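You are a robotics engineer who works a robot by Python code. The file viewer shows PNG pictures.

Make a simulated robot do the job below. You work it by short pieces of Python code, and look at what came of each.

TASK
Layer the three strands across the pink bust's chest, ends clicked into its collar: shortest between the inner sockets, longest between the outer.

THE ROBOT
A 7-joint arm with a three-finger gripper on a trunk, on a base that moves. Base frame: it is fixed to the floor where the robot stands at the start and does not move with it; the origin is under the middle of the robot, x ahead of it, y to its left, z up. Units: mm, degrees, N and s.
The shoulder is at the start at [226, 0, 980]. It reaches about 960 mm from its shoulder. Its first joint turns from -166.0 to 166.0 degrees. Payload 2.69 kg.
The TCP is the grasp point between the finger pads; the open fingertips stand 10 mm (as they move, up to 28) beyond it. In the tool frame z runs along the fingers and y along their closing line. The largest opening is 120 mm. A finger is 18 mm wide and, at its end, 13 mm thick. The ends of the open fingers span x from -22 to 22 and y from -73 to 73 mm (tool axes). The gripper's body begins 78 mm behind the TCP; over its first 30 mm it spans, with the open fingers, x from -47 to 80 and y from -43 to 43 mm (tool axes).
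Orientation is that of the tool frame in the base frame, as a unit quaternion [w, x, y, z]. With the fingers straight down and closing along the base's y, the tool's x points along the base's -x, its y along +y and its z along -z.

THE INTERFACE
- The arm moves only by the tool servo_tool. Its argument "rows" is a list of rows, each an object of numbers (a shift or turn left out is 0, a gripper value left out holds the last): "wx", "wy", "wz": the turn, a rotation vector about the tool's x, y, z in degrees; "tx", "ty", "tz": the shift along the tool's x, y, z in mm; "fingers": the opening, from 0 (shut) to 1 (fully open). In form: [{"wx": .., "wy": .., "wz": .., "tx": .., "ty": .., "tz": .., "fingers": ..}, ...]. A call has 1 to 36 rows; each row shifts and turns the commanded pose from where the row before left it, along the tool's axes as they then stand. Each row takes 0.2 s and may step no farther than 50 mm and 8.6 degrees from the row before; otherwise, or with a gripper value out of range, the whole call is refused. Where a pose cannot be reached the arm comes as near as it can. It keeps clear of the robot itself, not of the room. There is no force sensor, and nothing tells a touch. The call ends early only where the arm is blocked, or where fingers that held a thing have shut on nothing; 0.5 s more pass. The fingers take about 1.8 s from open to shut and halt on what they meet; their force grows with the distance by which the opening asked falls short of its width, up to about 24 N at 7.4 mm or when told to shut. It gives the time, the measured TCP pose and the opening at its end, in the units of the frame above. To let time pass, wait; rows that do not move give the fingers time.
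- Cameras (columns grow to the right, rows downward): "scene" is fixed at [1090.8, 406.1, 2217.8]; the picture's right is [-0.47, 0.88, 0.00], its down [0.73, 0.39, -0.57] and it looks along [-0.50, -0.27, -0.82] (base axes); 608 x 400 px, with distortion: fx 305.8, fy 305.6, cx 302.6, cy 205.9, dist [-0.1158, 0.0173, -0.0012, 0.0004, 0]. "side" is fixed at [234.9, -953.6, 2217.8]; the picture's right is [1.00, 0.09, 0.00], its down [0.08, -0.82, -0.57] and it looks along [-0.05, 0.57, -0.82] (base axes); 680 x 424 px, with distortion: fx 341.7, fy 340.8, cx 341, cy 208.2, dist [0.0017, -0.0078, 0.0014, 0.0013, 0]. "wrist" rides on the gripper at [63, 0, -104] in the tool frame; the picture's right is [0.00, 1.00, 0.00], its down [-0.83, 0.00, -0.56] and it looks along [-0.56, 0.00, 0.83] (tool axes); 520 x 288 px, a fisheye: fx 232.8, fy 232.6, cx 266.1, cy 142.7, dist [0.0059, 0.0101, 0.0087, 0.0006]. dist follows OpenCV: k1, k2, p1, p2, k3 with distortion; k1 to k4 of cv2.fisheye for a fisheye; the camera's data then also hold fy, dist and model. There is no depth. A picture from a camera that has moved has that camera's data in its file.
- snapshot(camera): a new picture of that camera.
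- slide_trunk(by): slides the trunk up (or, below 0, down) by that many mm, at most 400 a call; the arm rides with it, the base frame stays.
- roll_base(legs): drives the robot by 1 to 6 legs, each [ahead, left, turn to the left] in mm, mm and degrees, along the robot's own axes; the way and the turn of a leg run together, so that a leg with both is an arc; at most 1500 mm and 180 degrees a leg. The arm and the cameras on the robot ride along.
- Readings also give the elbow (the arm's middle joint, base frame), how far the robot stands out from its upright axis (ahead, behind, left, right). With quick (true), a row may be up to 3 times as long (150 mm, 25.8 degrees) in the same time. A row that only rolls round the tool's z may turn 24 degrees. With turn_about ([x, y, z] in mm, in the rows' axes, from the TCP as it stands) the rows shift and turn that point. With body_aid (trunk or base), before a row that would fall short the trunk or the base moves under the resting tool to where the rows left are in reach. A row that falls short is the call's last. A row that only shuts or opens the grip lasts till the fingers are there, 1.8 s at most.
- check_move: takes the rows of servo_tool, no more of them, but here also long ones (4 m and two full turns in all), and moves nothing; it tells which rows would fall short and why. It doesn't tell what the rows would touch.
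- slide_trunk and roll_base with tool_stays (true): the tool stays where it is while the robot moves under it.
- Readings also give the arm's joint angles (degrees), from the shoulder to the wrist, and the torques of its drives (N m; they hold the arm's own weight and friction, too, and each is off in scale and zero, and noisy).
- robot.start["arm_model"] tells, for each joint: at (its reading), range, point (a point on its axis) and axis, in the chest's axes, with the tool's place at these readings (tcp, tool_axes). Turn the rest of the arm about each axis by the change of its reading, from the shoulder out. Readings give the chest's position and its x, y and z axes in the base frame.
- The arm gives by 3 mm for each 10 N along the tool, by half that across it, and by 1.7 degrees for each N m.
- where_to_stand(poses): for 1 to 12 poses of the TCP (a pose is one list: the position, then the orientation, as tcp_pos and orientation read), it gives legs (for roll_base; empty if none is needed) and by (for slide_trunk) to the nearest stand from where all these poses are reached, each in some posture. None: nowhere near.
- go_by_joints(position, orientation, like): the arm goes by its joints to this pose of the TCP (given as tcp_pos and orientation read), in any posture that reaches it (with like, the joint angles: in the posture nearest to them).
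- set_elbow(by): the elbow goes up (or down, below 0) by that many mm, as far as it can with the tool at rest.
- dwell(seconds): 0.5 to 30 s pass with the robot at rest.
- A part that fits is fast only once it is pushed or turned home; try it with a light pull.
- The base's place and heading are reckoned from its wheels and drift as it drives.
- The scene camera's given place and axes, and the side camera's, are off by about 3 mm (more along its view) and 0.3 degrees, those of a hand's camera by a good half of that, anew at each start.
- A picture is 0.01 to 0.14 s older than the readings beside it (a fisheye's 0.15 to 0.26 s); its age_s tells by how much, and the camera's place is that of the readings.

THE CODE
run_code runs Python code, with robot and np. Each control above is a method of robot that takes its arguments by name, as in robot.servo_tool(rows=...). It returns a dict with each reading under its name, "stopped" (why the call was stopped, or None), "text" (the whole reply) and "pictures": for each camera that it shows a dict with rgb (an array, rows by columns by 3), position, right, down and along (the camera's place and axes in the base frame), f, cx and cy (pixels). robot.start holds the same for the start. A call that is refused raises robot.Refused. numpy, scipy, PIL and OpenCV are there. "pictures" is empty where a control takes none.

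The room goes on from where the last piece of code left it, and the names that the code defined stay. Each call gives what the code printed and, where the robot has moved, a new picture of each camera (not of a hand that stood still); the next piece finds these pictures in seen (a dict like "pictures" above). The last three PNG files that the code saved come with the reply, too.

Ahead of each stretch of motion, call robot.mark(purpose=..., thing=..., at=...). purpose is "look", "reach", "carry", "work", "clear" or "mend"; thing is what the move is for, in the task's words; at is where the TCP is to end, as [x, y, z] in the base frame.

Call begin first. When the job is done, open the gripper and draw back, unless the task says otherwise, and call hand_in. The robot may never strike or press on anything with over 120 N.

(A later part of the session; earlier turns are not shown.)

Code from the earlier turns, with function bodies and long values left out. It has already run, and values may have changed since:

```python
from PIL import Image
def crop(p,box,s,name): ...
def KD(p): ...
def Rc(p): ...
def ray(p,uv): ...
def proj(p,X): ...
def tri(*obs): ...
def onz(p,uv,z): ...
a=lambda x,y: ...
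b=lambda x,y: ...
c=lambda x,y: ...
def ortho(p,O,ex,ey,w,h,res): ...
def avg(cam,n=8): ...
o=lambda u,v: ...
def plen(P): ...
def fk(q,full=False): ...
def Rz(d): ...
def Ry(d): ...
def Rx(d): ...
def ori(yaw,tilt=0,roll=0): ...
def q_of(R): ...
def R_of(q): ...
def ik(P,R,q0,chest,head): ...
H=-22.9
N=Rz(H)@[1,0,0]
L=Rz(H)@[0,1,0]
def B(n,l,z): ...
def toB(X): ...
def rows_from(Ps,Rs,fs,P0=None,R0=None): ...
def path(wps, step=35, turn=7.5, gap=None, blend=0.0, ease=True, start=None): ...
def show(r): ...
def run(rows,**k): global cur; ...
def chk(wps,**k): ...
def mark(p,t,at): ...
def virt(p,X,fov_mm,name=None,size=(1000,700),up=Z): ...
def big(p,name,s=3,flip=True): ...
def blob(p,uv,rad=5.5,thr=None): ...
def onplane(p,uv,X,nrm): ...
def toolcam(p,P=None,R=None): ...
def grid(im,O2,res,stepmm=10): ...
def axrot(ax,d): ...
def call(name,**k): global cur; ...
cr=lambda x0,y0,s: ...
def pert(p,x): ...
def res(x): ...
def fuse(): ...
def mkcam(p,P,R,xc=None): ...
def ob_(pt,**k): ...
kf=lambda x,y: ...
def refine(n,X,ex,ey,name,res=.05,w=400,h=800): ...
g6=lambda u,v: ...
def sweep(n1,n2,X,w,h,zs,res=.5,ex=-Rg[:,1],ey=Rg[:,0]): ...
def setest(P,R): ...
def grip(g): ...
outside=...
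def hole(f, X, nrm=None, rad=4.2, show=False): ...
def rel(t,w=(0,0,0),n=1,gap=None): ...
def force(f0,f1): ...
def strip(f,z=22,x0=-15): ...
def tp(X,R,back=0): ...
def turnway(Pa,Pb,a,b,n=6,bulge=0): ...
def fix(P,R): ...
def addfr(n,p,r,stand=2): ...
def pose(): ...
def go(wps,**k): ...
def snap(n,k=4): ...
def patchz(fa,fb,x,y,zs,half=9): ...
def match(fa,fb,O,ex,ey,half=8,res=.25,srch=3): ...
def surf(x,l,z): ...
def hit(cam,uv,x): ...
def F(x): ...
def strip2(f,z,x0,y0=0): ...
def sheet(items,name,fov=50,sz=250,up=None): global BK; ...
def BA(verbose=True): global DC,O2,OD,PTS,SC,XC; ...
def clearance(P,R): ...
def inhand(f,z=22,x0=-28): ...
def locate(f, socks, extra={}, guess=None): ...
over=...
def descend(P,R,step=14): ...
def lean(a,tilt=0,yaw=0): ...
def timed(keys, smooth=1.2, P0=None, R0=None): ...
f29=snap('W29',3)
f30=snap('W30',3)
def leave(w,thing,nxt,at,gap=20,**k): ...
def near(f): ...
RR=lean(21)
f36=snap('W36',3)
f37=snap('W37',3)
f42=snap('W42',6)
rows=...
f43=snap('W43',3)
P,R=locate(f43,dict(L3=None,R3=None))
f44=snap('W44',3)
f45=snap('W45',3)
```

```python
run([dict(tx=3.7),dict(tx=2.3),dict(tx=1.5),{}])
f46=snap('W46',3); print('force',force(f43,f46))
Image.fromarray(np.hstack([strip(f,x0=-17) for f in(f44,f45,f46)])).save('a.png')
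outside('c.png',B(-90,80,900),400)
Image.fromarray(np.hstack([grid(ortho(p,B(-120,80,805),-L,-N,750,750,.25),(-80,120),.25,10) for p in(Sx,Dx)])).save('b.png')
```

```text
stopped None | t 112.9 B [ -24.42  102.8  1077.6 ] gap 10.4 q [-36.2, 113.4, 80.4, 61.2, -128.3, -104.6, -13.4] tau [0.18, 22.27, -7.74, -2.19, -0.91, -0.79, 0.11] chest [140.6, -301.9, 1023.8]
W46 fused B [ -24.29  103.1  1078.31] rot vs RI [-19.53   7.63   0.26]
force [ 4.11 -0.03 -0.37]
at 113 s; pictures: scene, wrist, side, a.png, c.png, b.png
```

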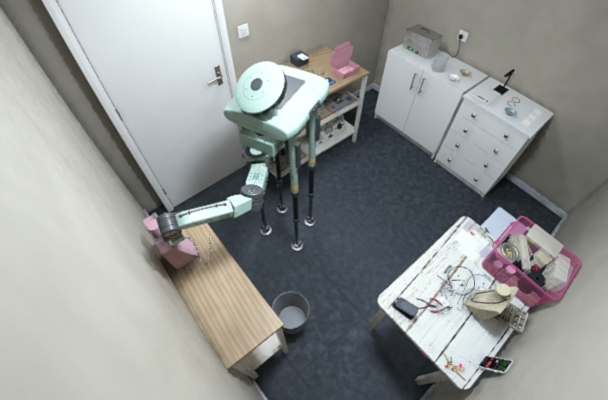

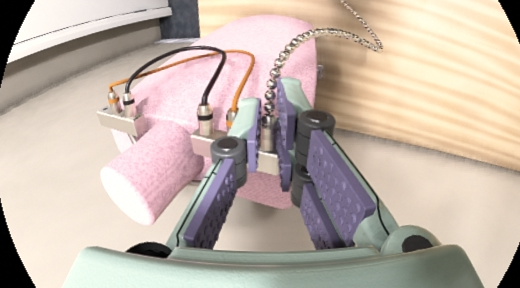

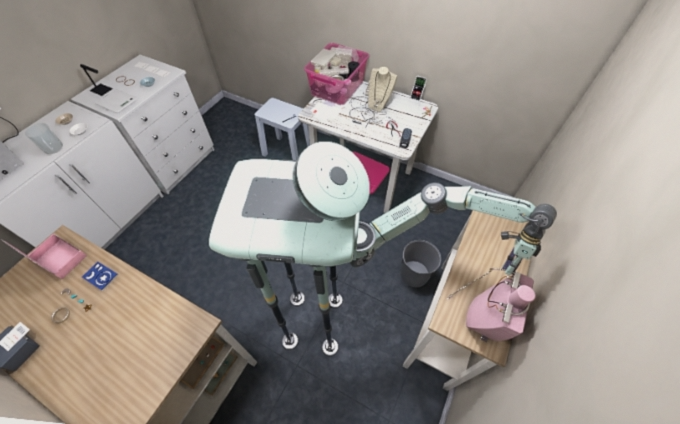

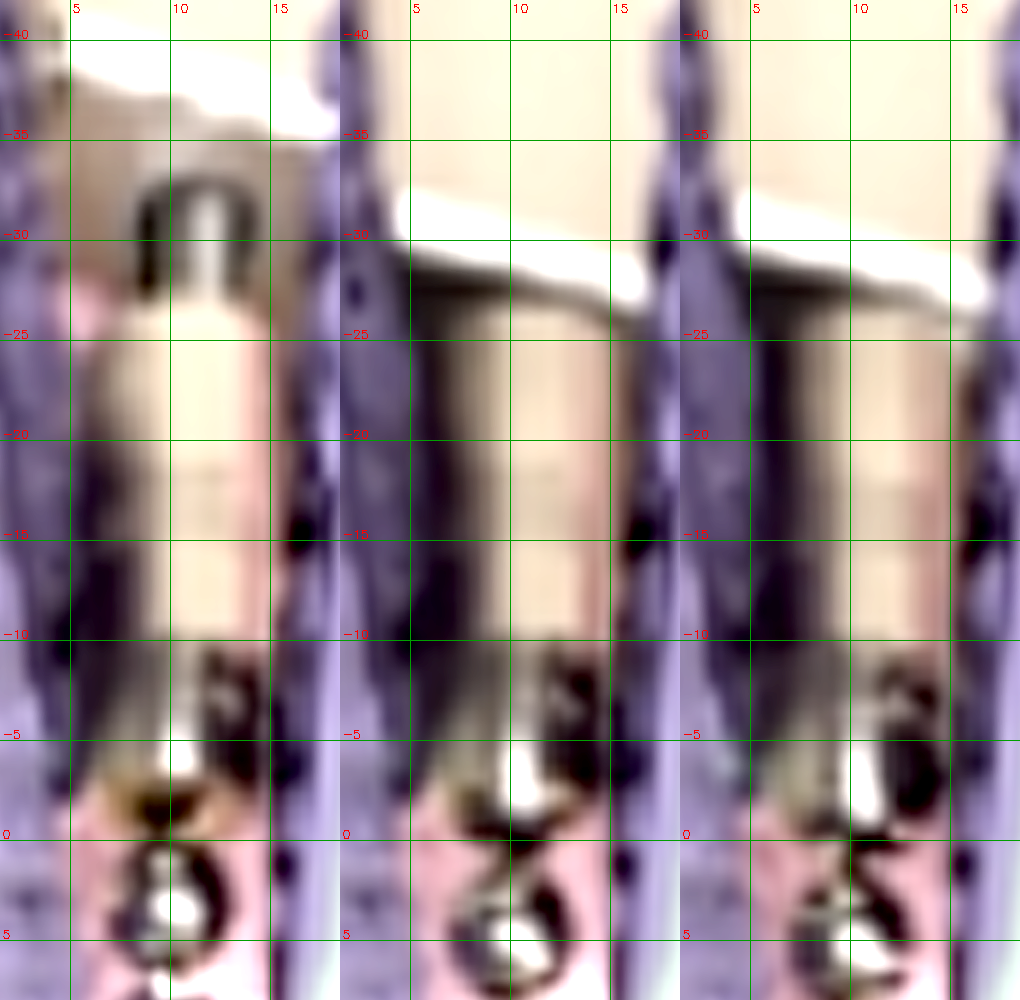

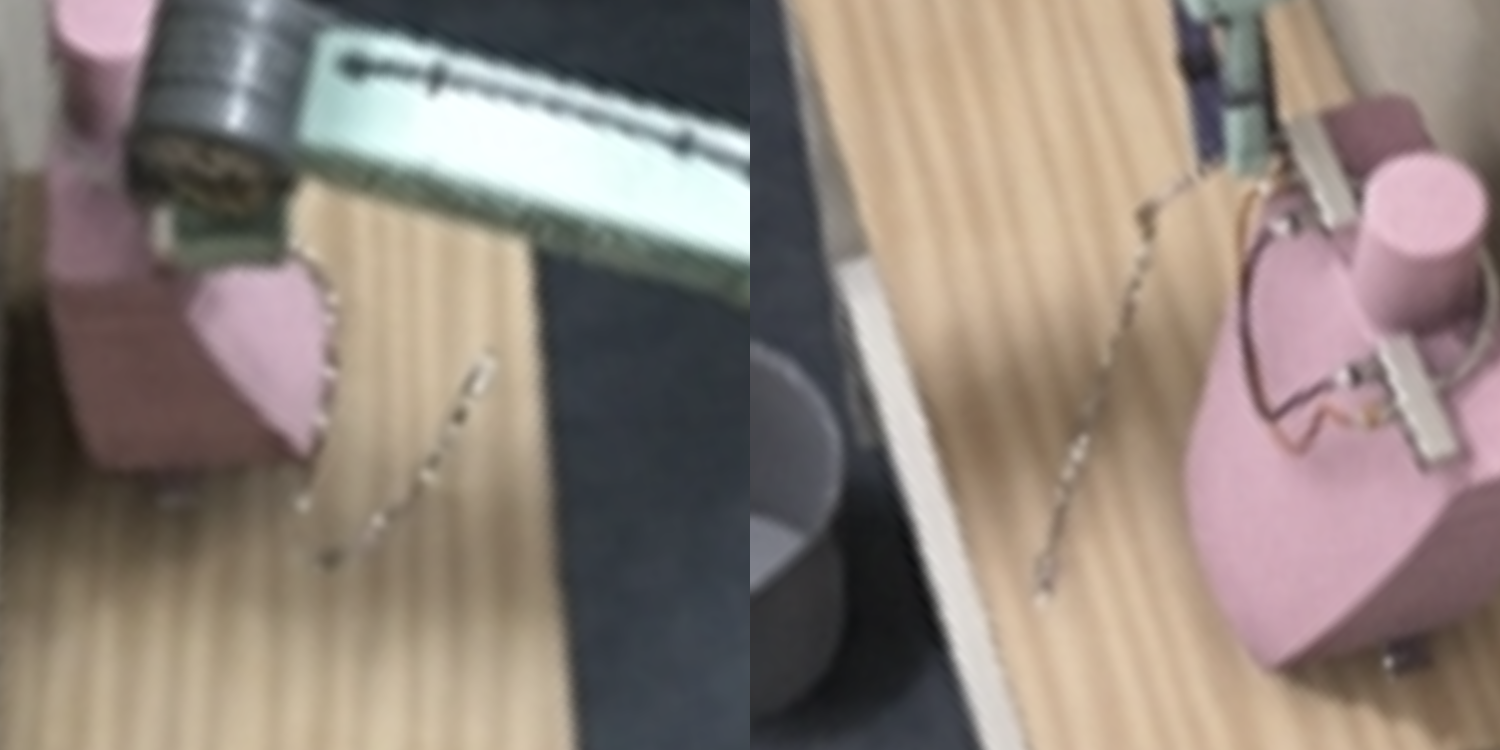

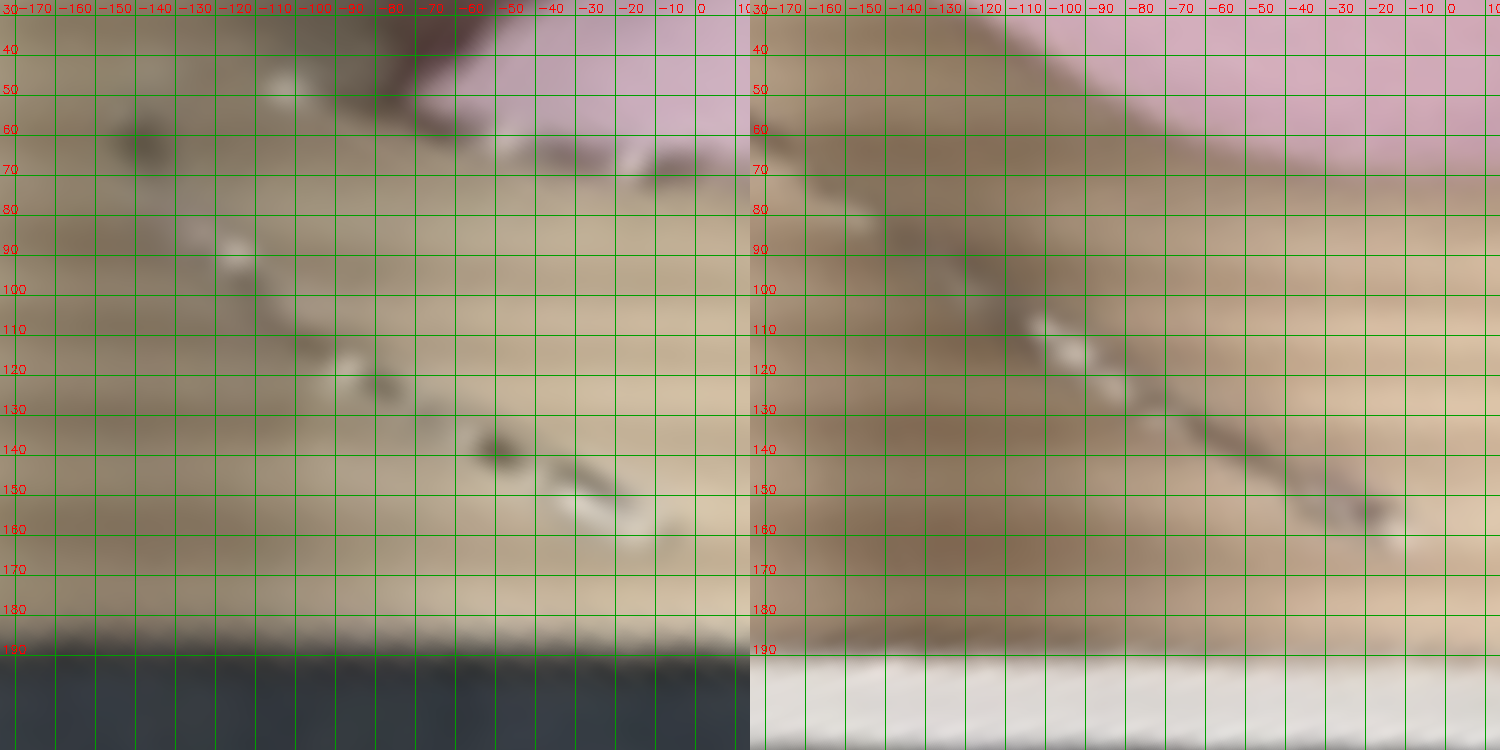

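```python
Rm=ori(H-117); Pm=B(-146,38,827.3); Ph=Pm+[0,0,30]
P0,R0=pose(); Pa=P0-R0[:,2]*3
w=[(Pa-R0[:,2]*12-6*N,R0,12),(Pa-55*N-R0[:,2]*14,lean(-17,0,-8),25),(B(-145,75,1025),lean(-8,0,-52)),(Ph+[0,0,55]-4*N,ori(H-110)),(Ph,Rm,22)]
Ps,Rs,fs=path(w,gap=24,step=40,blend=1.,turn=8.3,start=(Pa,R0))
rows=[dict(tx=-1.2,fingers=17/120),dict(tx=.3,tz=-3)]+rows_from(Ps,Rs,fs,Pa,R0)+[{}]; rows[2]['fingers']=rows[3]['fingers']=17/120
t=robot.check_move(rows=rows)['text'];print(len(rows),t)
if 'every row' in t:
    mark('clear','longest strand, first end',Ps[2]); r=run(rows[:2])
    mark('reach','longest strand, second end',Pm); run(rows[2:])
    f47=snap('W47',6); print('cmd',toB(Ph)); over(f47,Pm,Rm); big(f47['p'],'a.png'); outside('c.png',B(-60,30,940),440)
```

```text
23 every row is in reach
stopped None | t 113.8 B [ -24.74  104.84 1081.6 ] gap 17.2 q [-35.8, 113.7, 80.5, 60.3, -128.2, -105.4, -13.3] tau [0.3, 22.42, -7.98, -2.52, -0.75, 0.06, 0.04] chest [140.1, -301.7, 1023.9]
stopped None | t 118.1 B [-146.72   40.61  857.4 ] gap 23.7 q [-50.3, 94.9, 82.2, 116.6, -98.2, -95.1, 73.2] tau [-0.11, 16.86, -9.68, -1.0, -0.04, 0.1, 0.11] chest [140.1, -301.7, 1023.3]
W47 fused B [-147.82   39.87  857.68] rot vs RI [  -0.32    0.57 -117.26]
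cmd [-146.    38.   857.3]
at 118 s; pictures: scene, wrist, side, b.png, a.png, c.png
```

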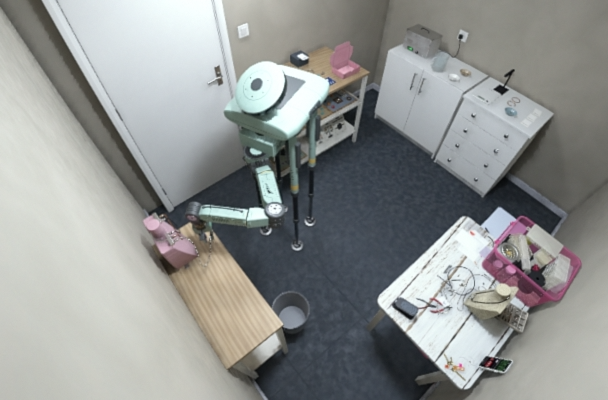

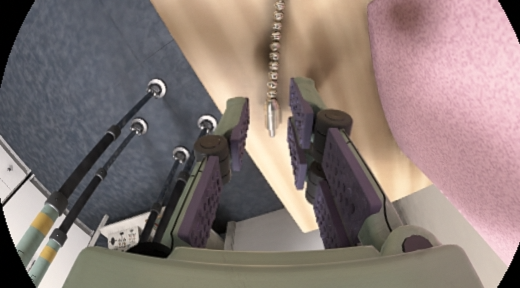

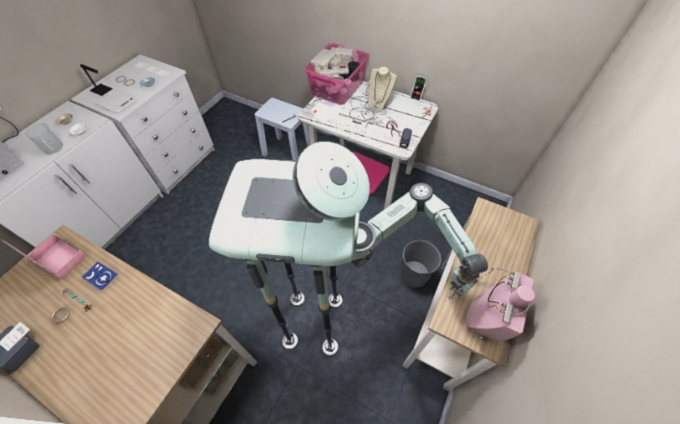

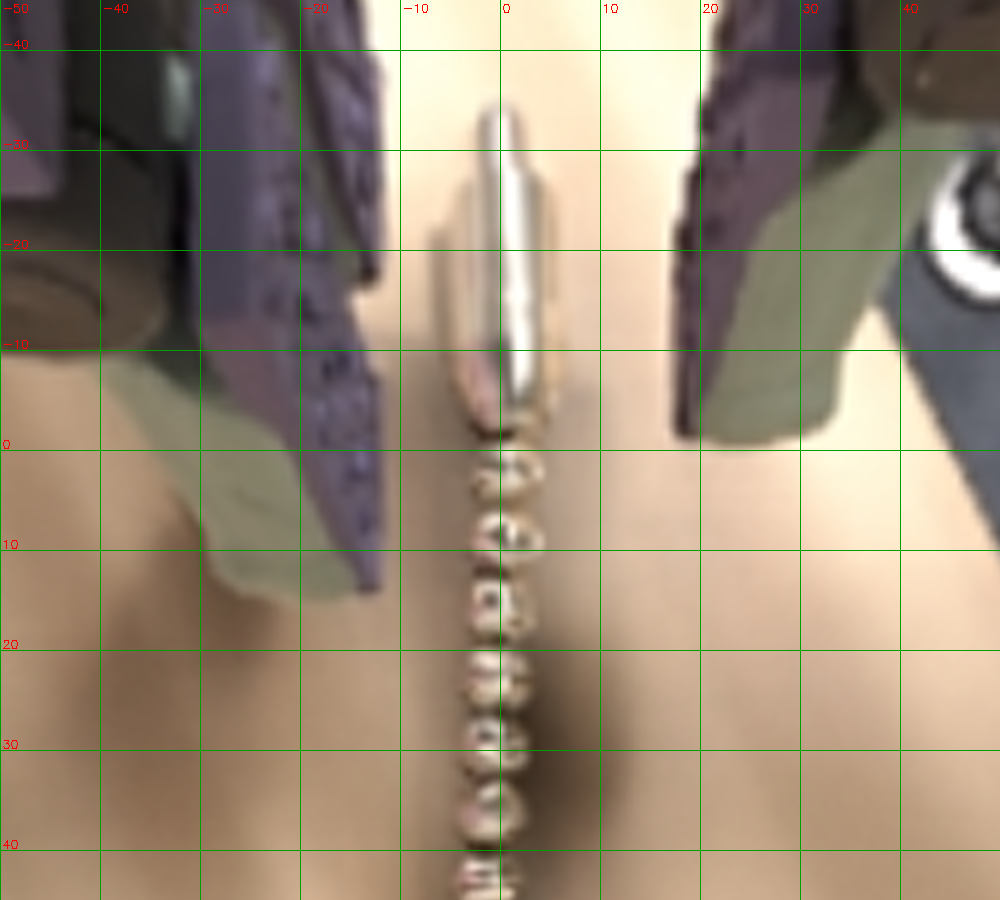

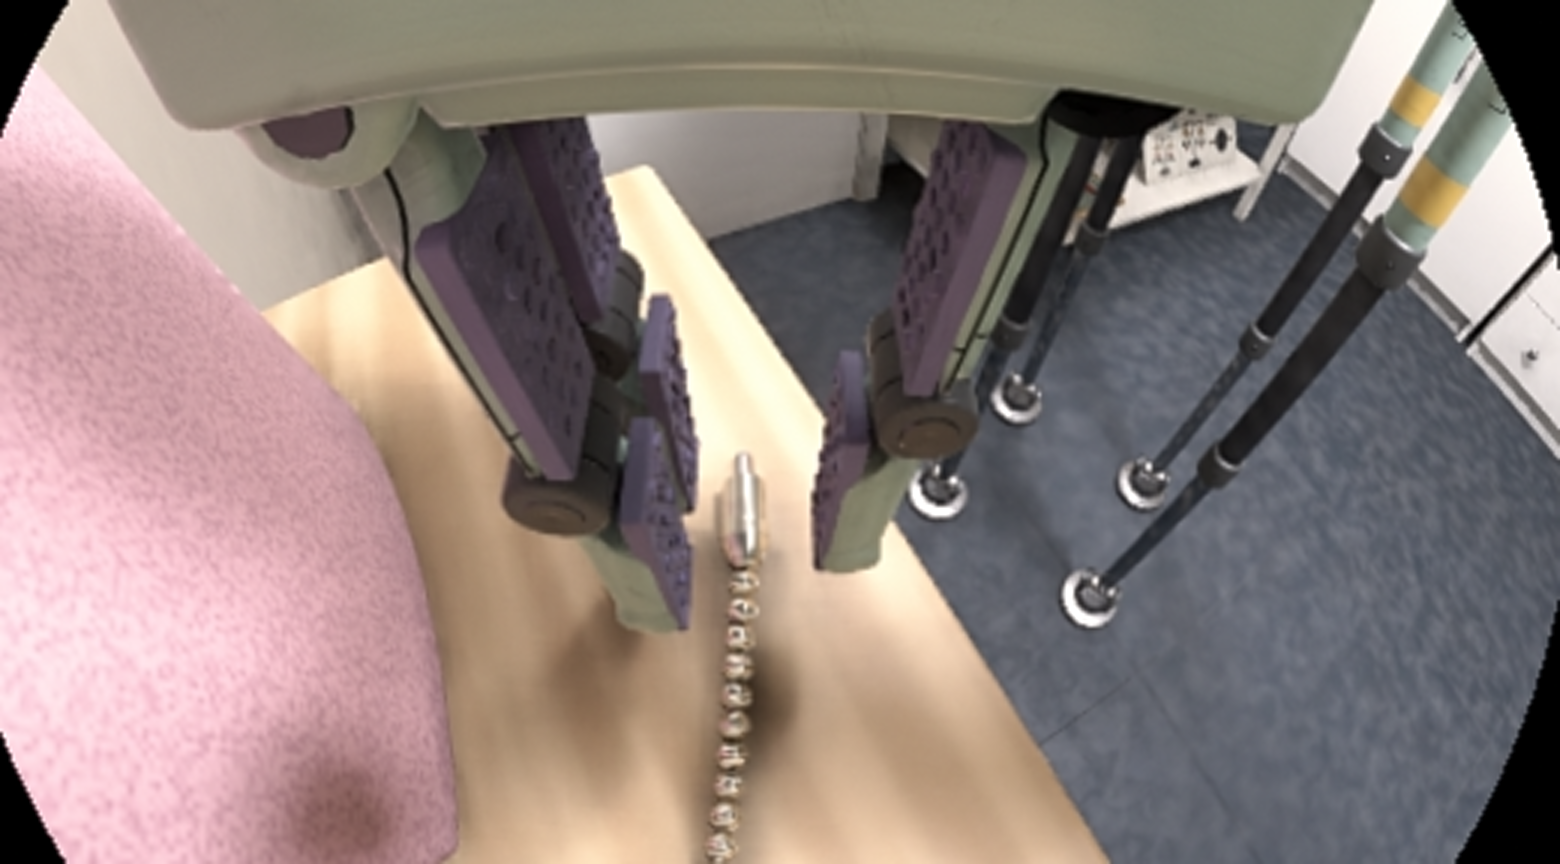

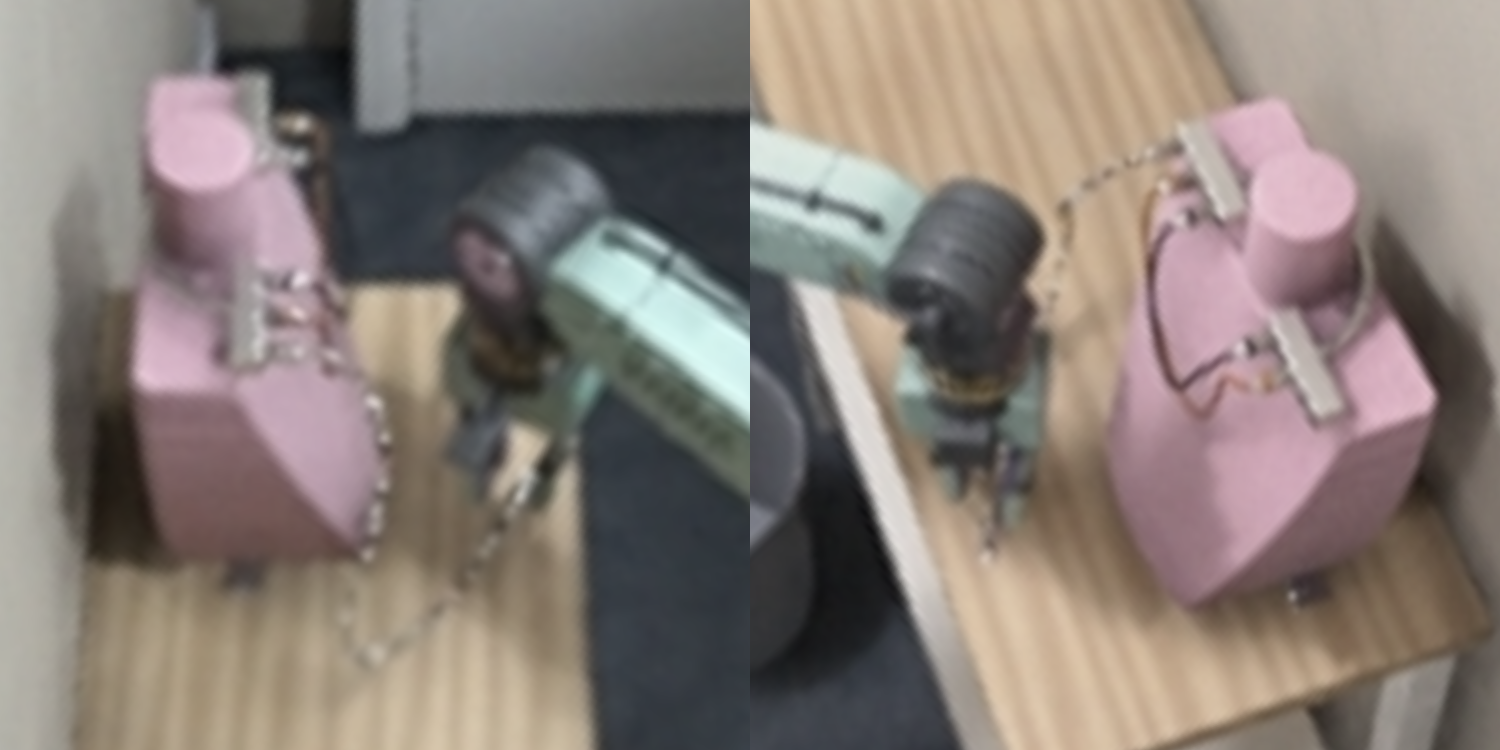

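```python
Rm2=ori(H-116); Pm2=Pm+Rm@[-2.7,-.7,1.3]
run(rows_from(*path([(Pm2+[0,0,14],Rm2),(Pm2,Rm2,7)],step=16))+[{},dict(fingers=0)])
f48=snap('W48',6); print('cmd',toB(Pm2),'force',force(f47,f48))
Image.fromarray(np.hstack([near(f42),near(f48)])).save('a.png')
rows,Ps,Rs=timed([(4,(-148,10,880),lean(0,0,-105)),(9,(-145,-45,975),lean(3,5,-68)),(14,(-118,-85,1042),lean(12,7,-30)),(18,(-82,-90,1058),lean(20,2,-3)),(21,(-56,-89,1058.2),RR)])
ext=[dict(tx=-20),dict(tx=-18),dict(tx=7),dict(tz=-8)]
print([clearance(p,R) for p,R in zip(Ps,Rs)]); print(robot.check_move(rows=rows+ext)['text'])
```

```text
stopped None | t 120.0 B [-147.87   34.9   826.7 ] gap 10.4 q [-50.4, 93.0, 85.8, 118.3, -94.5, -92.1, 70.8] tau [0.54, 15.74, -8.79, -0.76, 0.22, 0.58, 0.06] chest [138.8, -301.4, 1024.4]
W48 fused B [-148.     34.53  826.86] rot vs RI [   0.19   -0.27 -115.95]
cmd [-147.85   35.91  826.  ] force [-1.82  1.09  3.96]
steps [9, 21, 26, 24, 22, 23, 23, 22, 20, 19, 19, 18, 16, 12, 10, 11, 11, 10, 11, 11, 5] max turn 7.741275785551948
[62, 68, 76, 82, 90, 98, 101, 103, 102, 101, 98, 96, 93, 89, 80, 69, 58, 48, 37, 27, 22]
every row is in reach
at 120 s; pictures: scene, wrist, side, a.png
```

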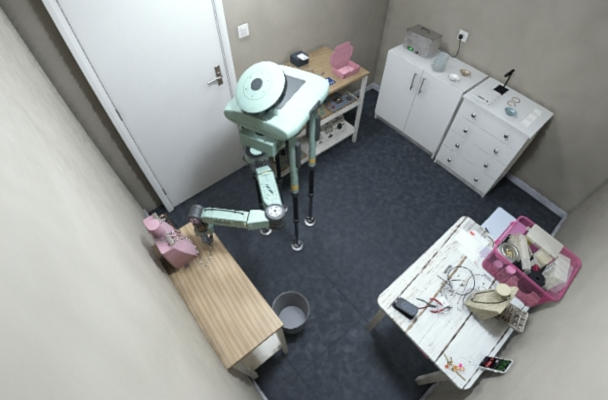

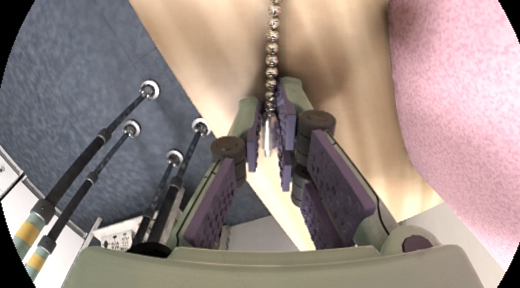

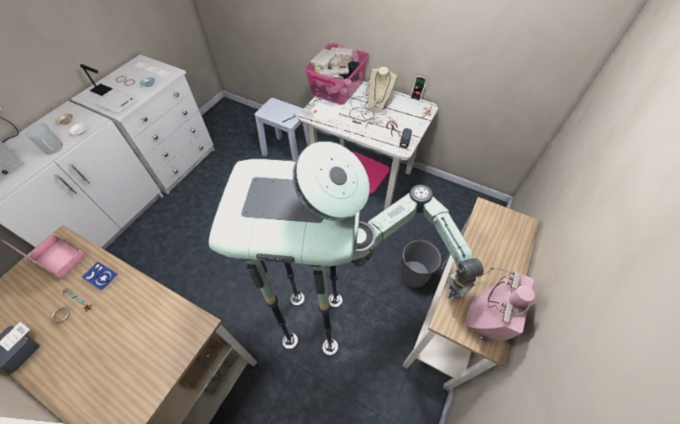

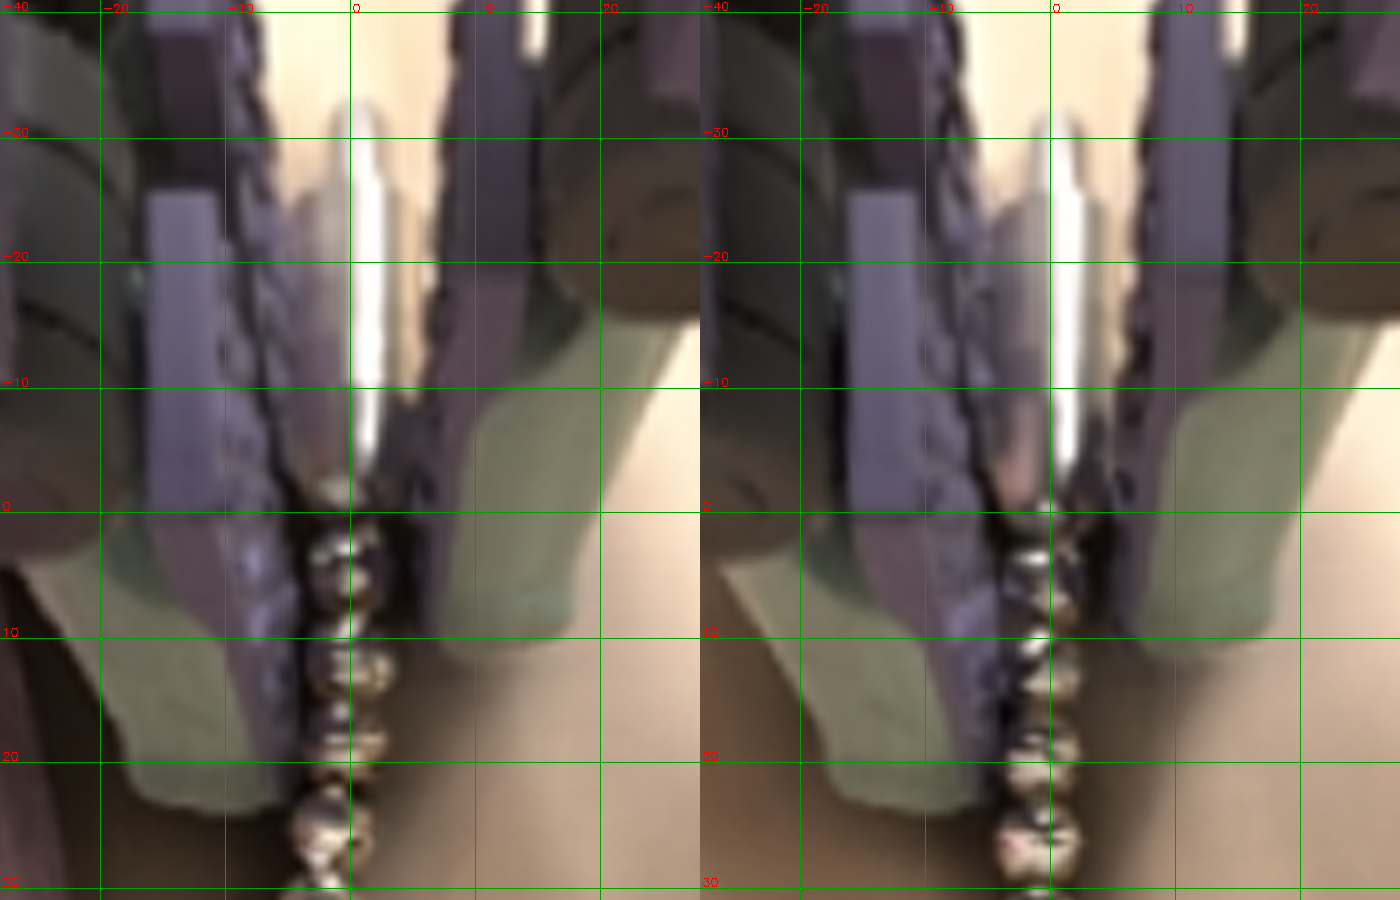

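```python
mark('carry','longest strand, second end',B(-23,-97,1079))
run(rows+[{}])
f49=snap('W49',3); outside('c.png',B(-60,0,960),440)
big(f49['p'],'a.png'); Image.fromarray(np.hstack([inhand(f48,x0=-32),inhand(f49,x0=-32)])).save('b.png')
P,R=locate(f49,dict(R3=None)); print('R3 in tool',R.T@(PTS['R3']-P), 'by reading',f49['Rf'].T@(PTS['R3']-f49['Pf']))
```

```text
stopped None | t 124.8 B [ -53.41  -96.03 1080.  ] gap 10.4 q [-12.2, 122.3, 83.4, 82.1, -107.2, -115.9, -47.2] tau [0.54, 19.12, -7.83, -4.15, 0.27, -0.56, 0.13] chest [139.0, -301.5, 1024.8]
W49 fused B [ -54.13  -95.66 1079.59] rot vs RI [19.44 -8.18  0.04]
hole dia 5.51 [   0.58  -89.05 1059.04]
shift [-1.87 -1.66 -0.65] [ 0.    0.   -0.01] sd [1.95 0.32 1.75] res [-0. -0.] 
 pose [ -56.    -97.32 1078.94]
R3 in tool [-56.59  -1.24  23.47] by reading [-54.73  -3.03  23.48]
at 125 s; pictures: scene, wrist, side, c.png, a.png, b.png
```

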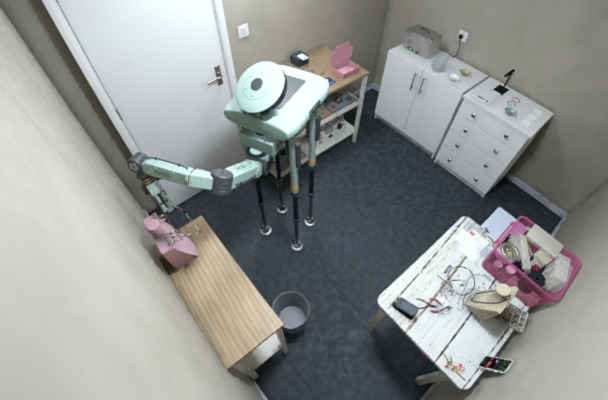

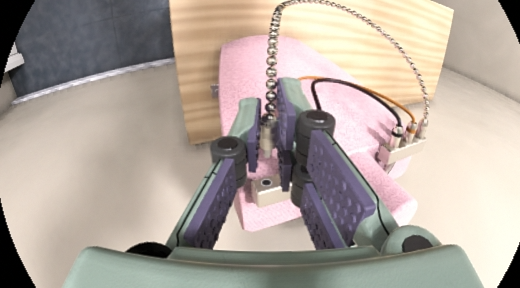

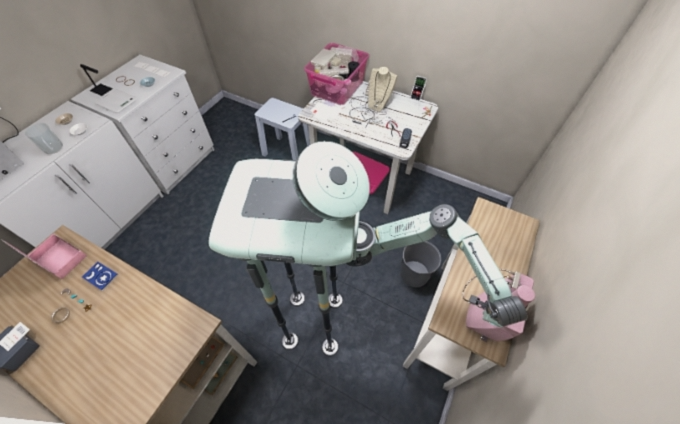

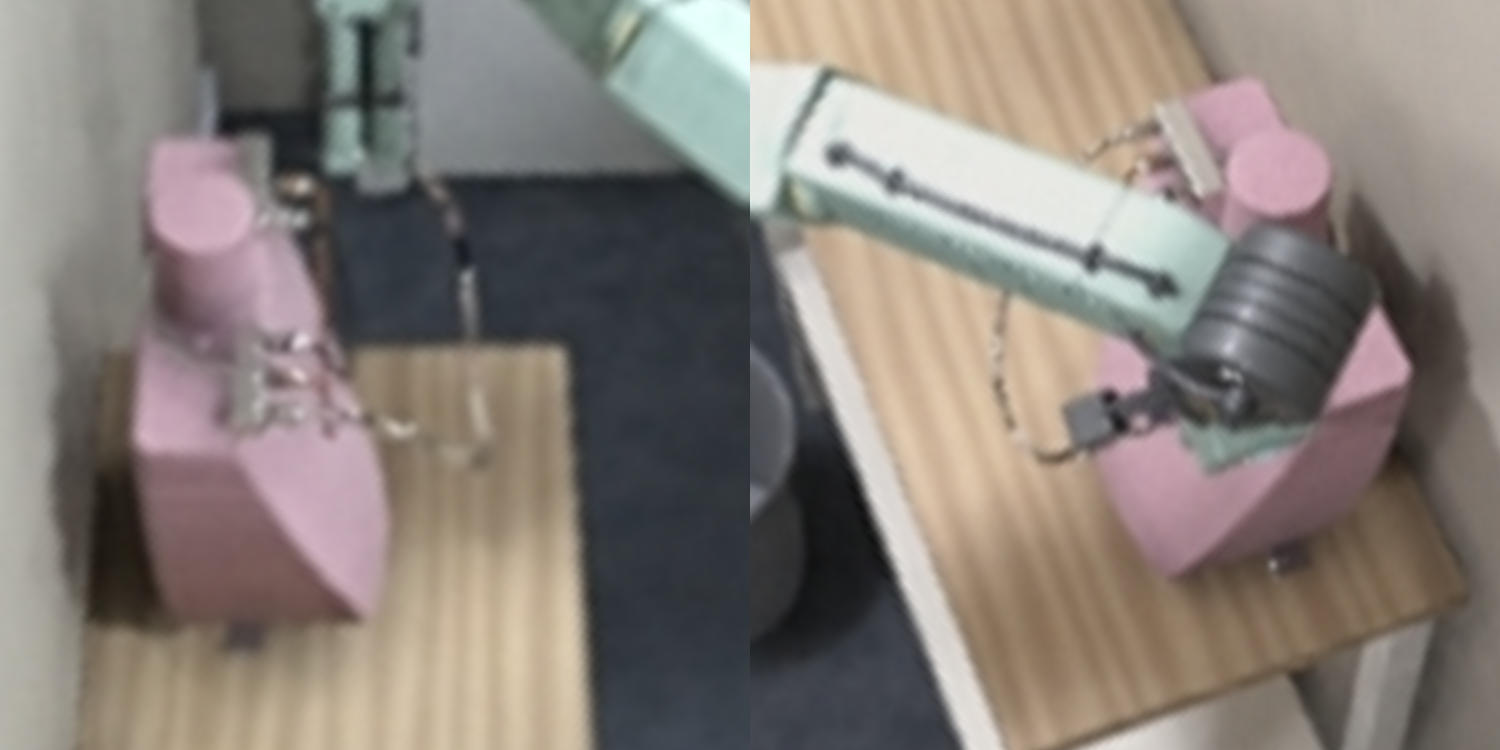

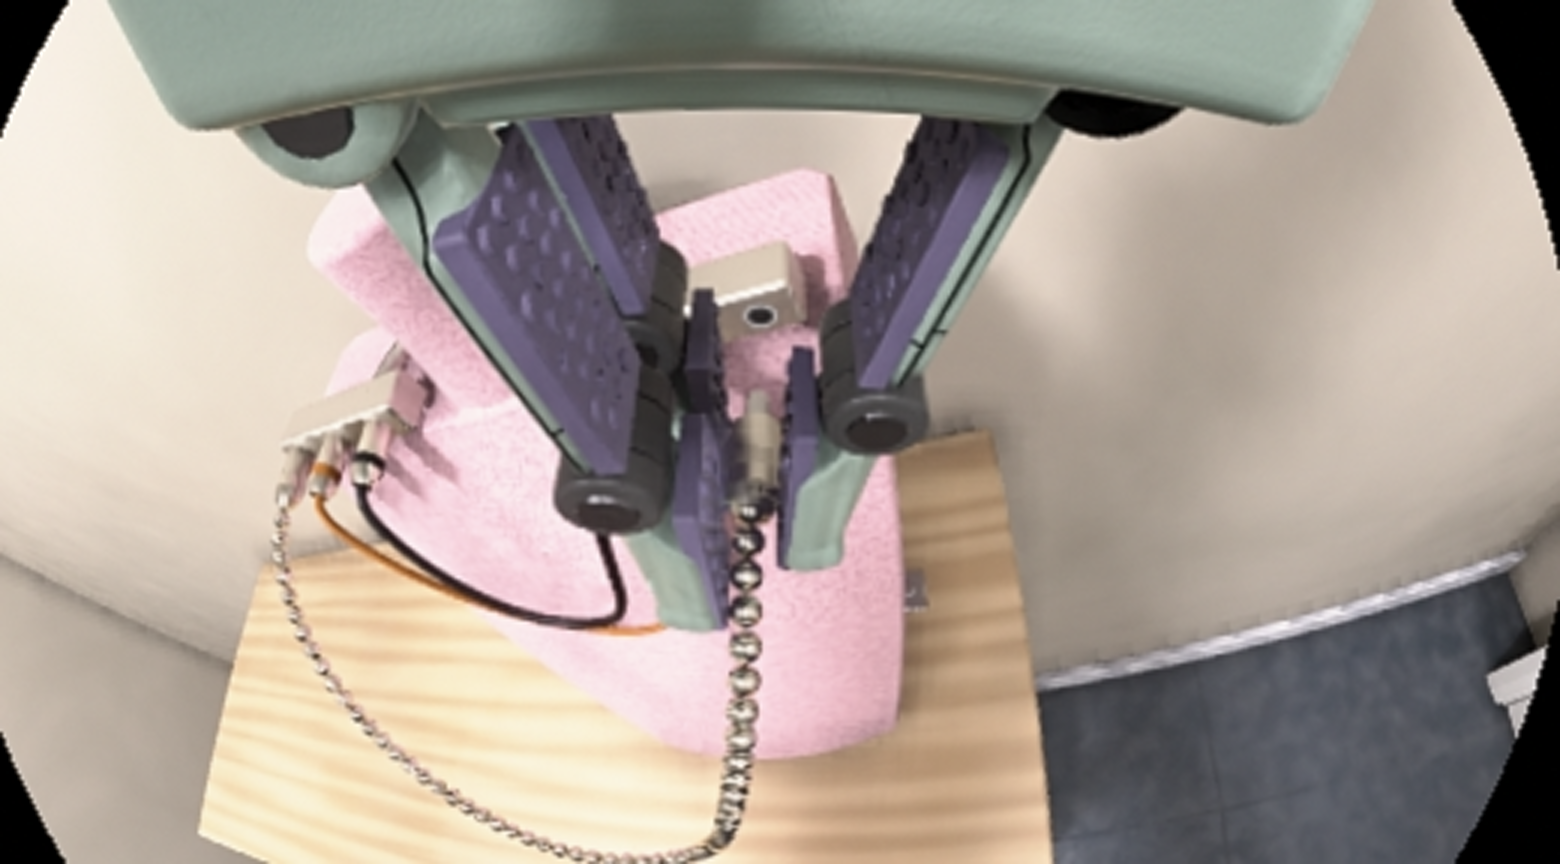

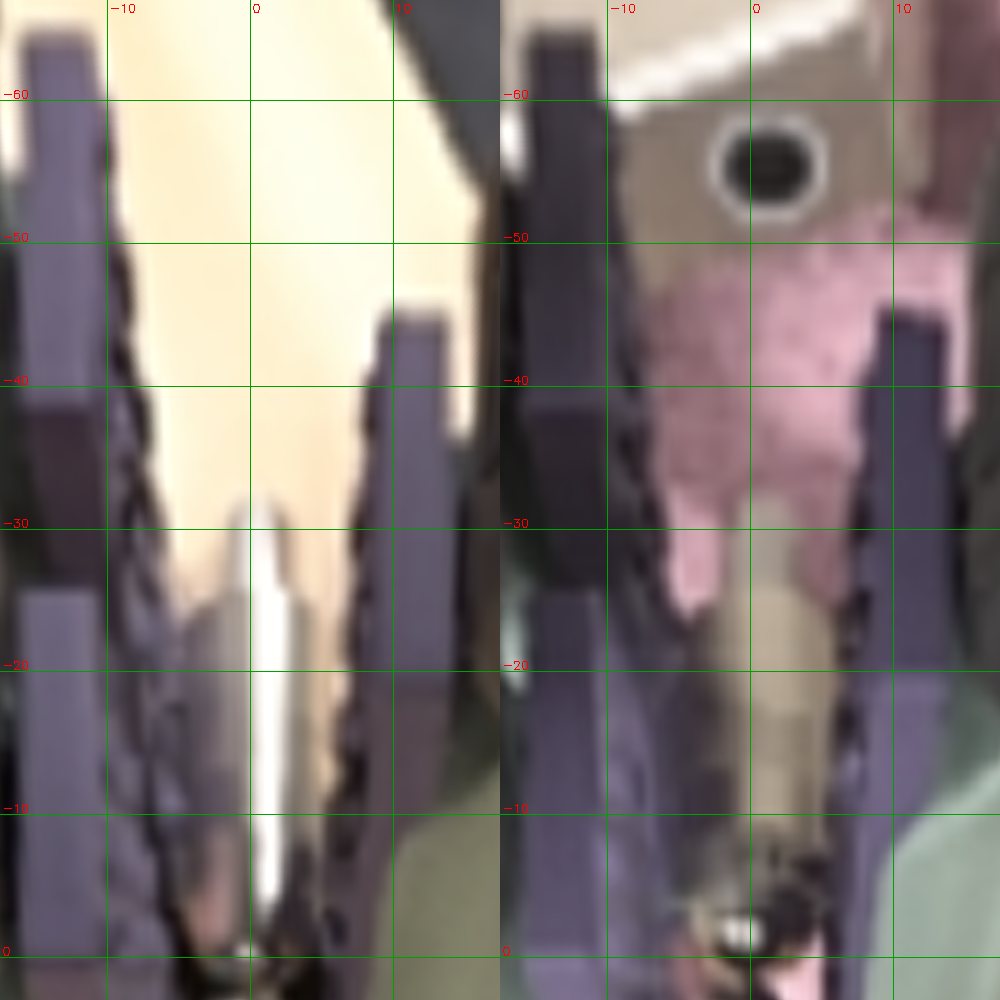

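```python
mark('work','longest strand, second end into right outer socket',B(-23,-97,1079))
run([dict(tx=-9,tz=.2),dict(tx=-9,tz=.1),dict(tx=-4.5),dict(tx=-2.5),dict(tx=-2.5),{}])
f50=snap('W50',3); print('force',force(f49,f50))
Image.fromarray(np.hstack([strip(f,x0=-17) for f in(f36,f49,f50)])).save('a.png')
```

```text
stopped None | t 126.2 B [ -27.49  -96.39 1078.  ] gap 10.4 q [-8.2, 121.8, 86.7, 75.1, -105.0, -115.7, -42.9] tau [0.2, 19.63, -7.28, -4.6, 1.19, 0.13, 0.11] chest [138.8, -301.4, 1024.3]
W50 fused B [ -28.11  -96.17 1078.36] rot vs RI [19.51 -7.99 -0.05]
force [-4.46 -0.91 -0.14]
at 126 s; pictures: scene, wrist, side, a.png
```

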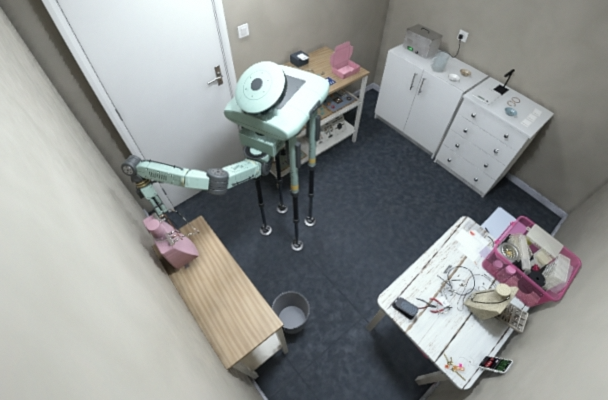

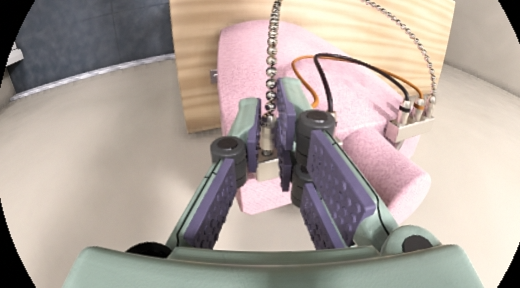

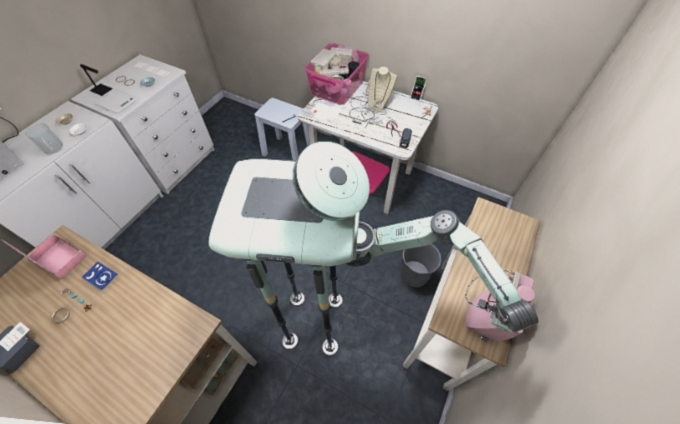

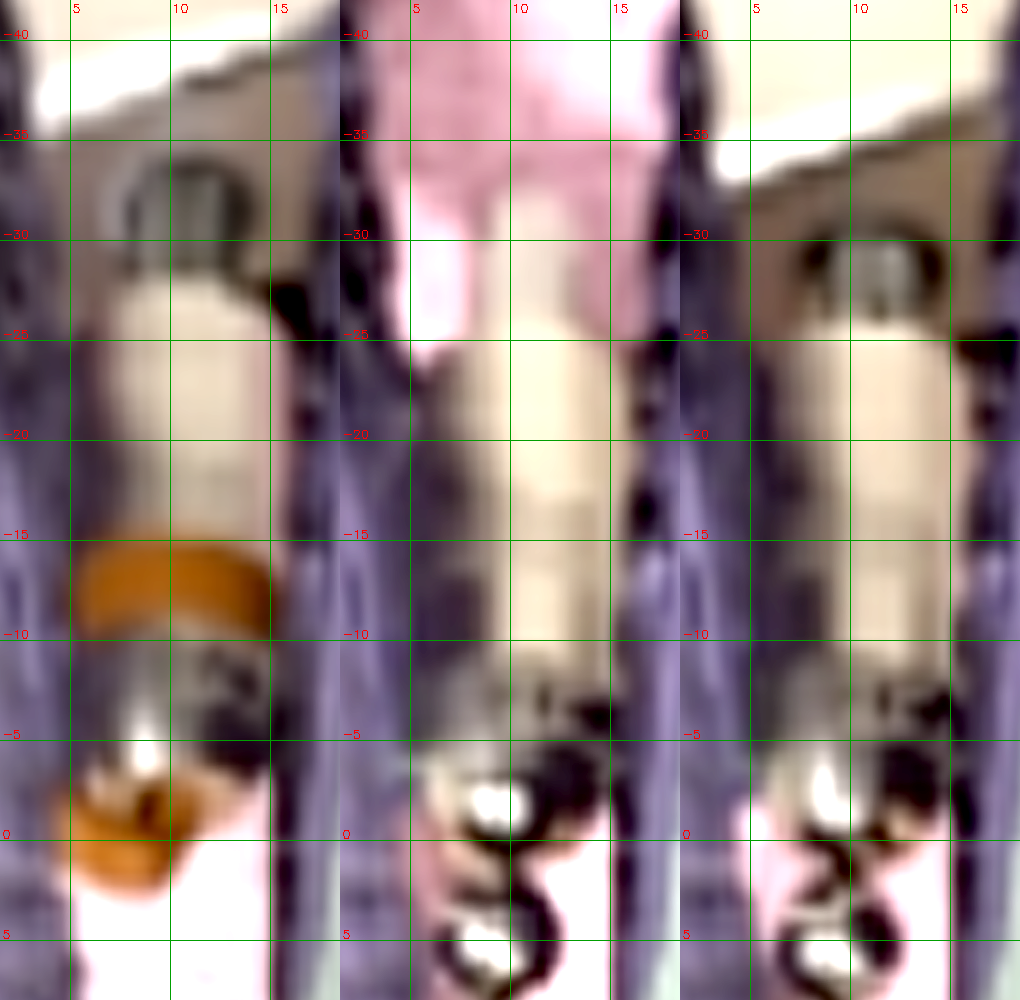

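```python
run([dict(tx=-3.6),dict(tx=-3.6),dict(tx=-3.6),{}])
f51=snap('W51',3); print('force',force(f49,f51))
Image.fromarray(np.hstack([strip(f,x0=-17) for f in(f37,f50,f51)])).save('a.png')
```

```text
stopped None | t 127.1 B [ -20.98  -95.35 1079.  ] gap 10.4 q [-6.7, 121.3, 87.5, 72.4, -104.4, -116.5, -41.4] tau [-0.63, 21.7, -7.64, -6.12, 3.25, 2.23, 0.07] chest [139.0, -301.7, 1023.3]
W51 fused B [ -21.04  -95.51 1079.16] rot vs RI [19.74 -7.24 -0.06]
force [-16.05  -1.1   -3.54]
at 127 s; pictures: scene, wrist, side, a.png
```

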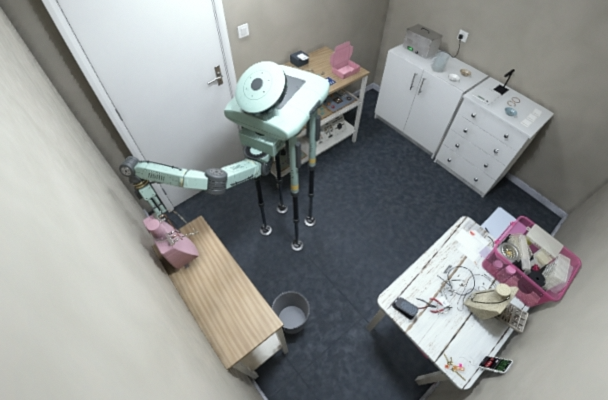

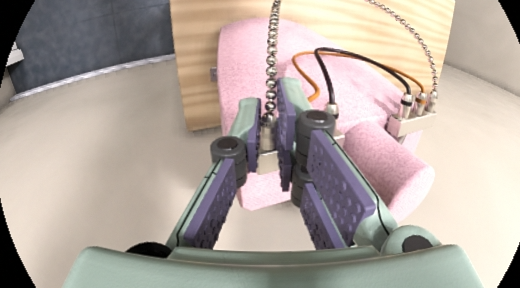

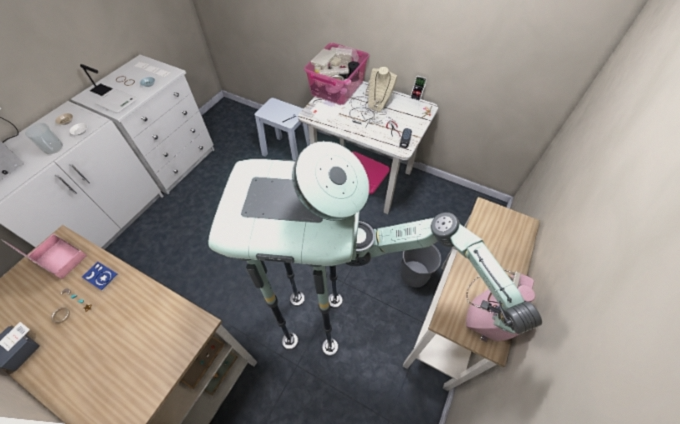

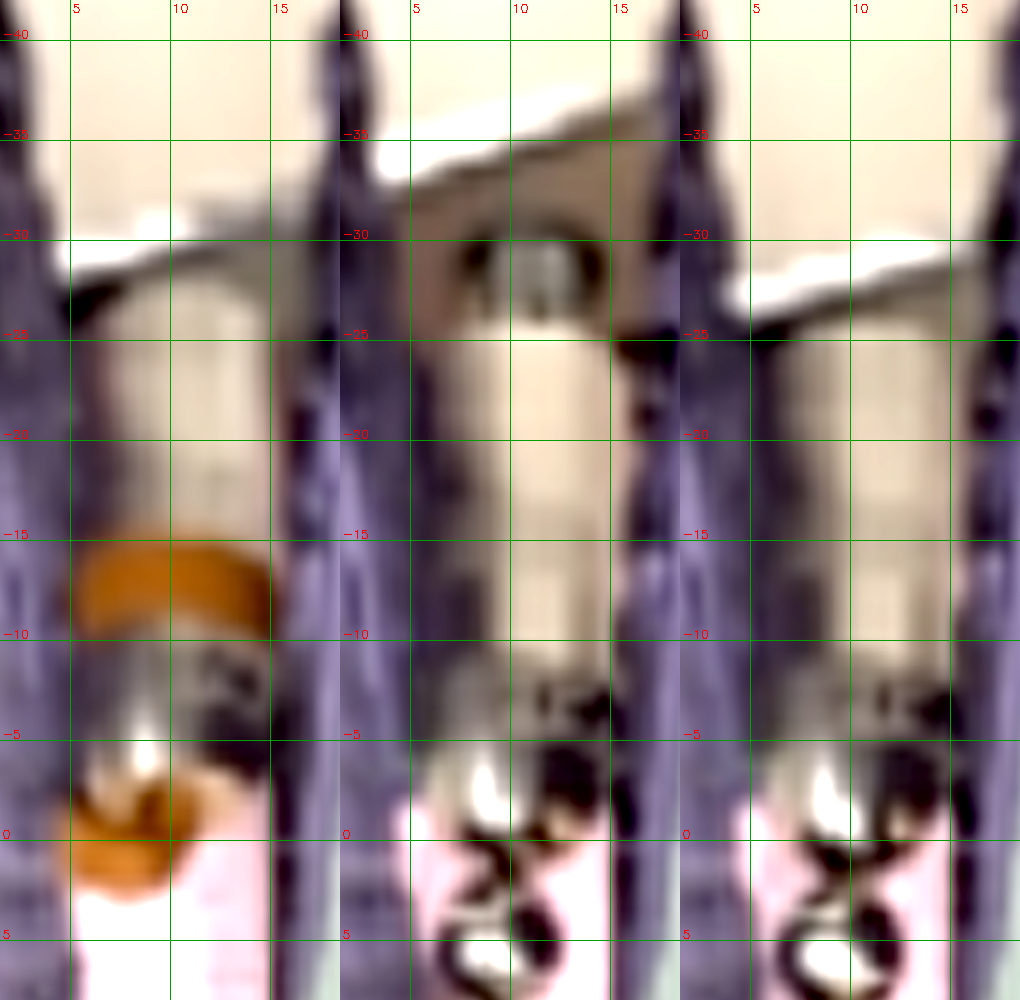

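```python
run([dict(tx=3.7),dict(tx=2.3),dict(tx=1.5),{}])
f52=snap('W52',3); print('force',force(f49,f52))
Image.fromarray(np.hstack([strip(f,x0=-17) for f in(f50,f51,f52)])).save('a.png'); outside('c.png',B(-60,0,980),380)
```

```text
stopped None | t 128.0 B [ -21.46  -95.23 1078.5 ] gap 10.4 q [-7.9, 122.1, 87.5, 74.2, -105.0, -115.0, -42.0] tau [-1.52, 21.79, -7.52, -4.04, 0.64, -1.63, 0.01] chest [138.7, -302.5, 1024.7]
W52 fused B [ -22.03  -95.64 1078.73] rot vs RI [19.16 -8.26 -0.17]
force [ 2.46 -3.16 -3.17]
at 128 s; pictures: scene, wrist, side, a.png, c.png
```

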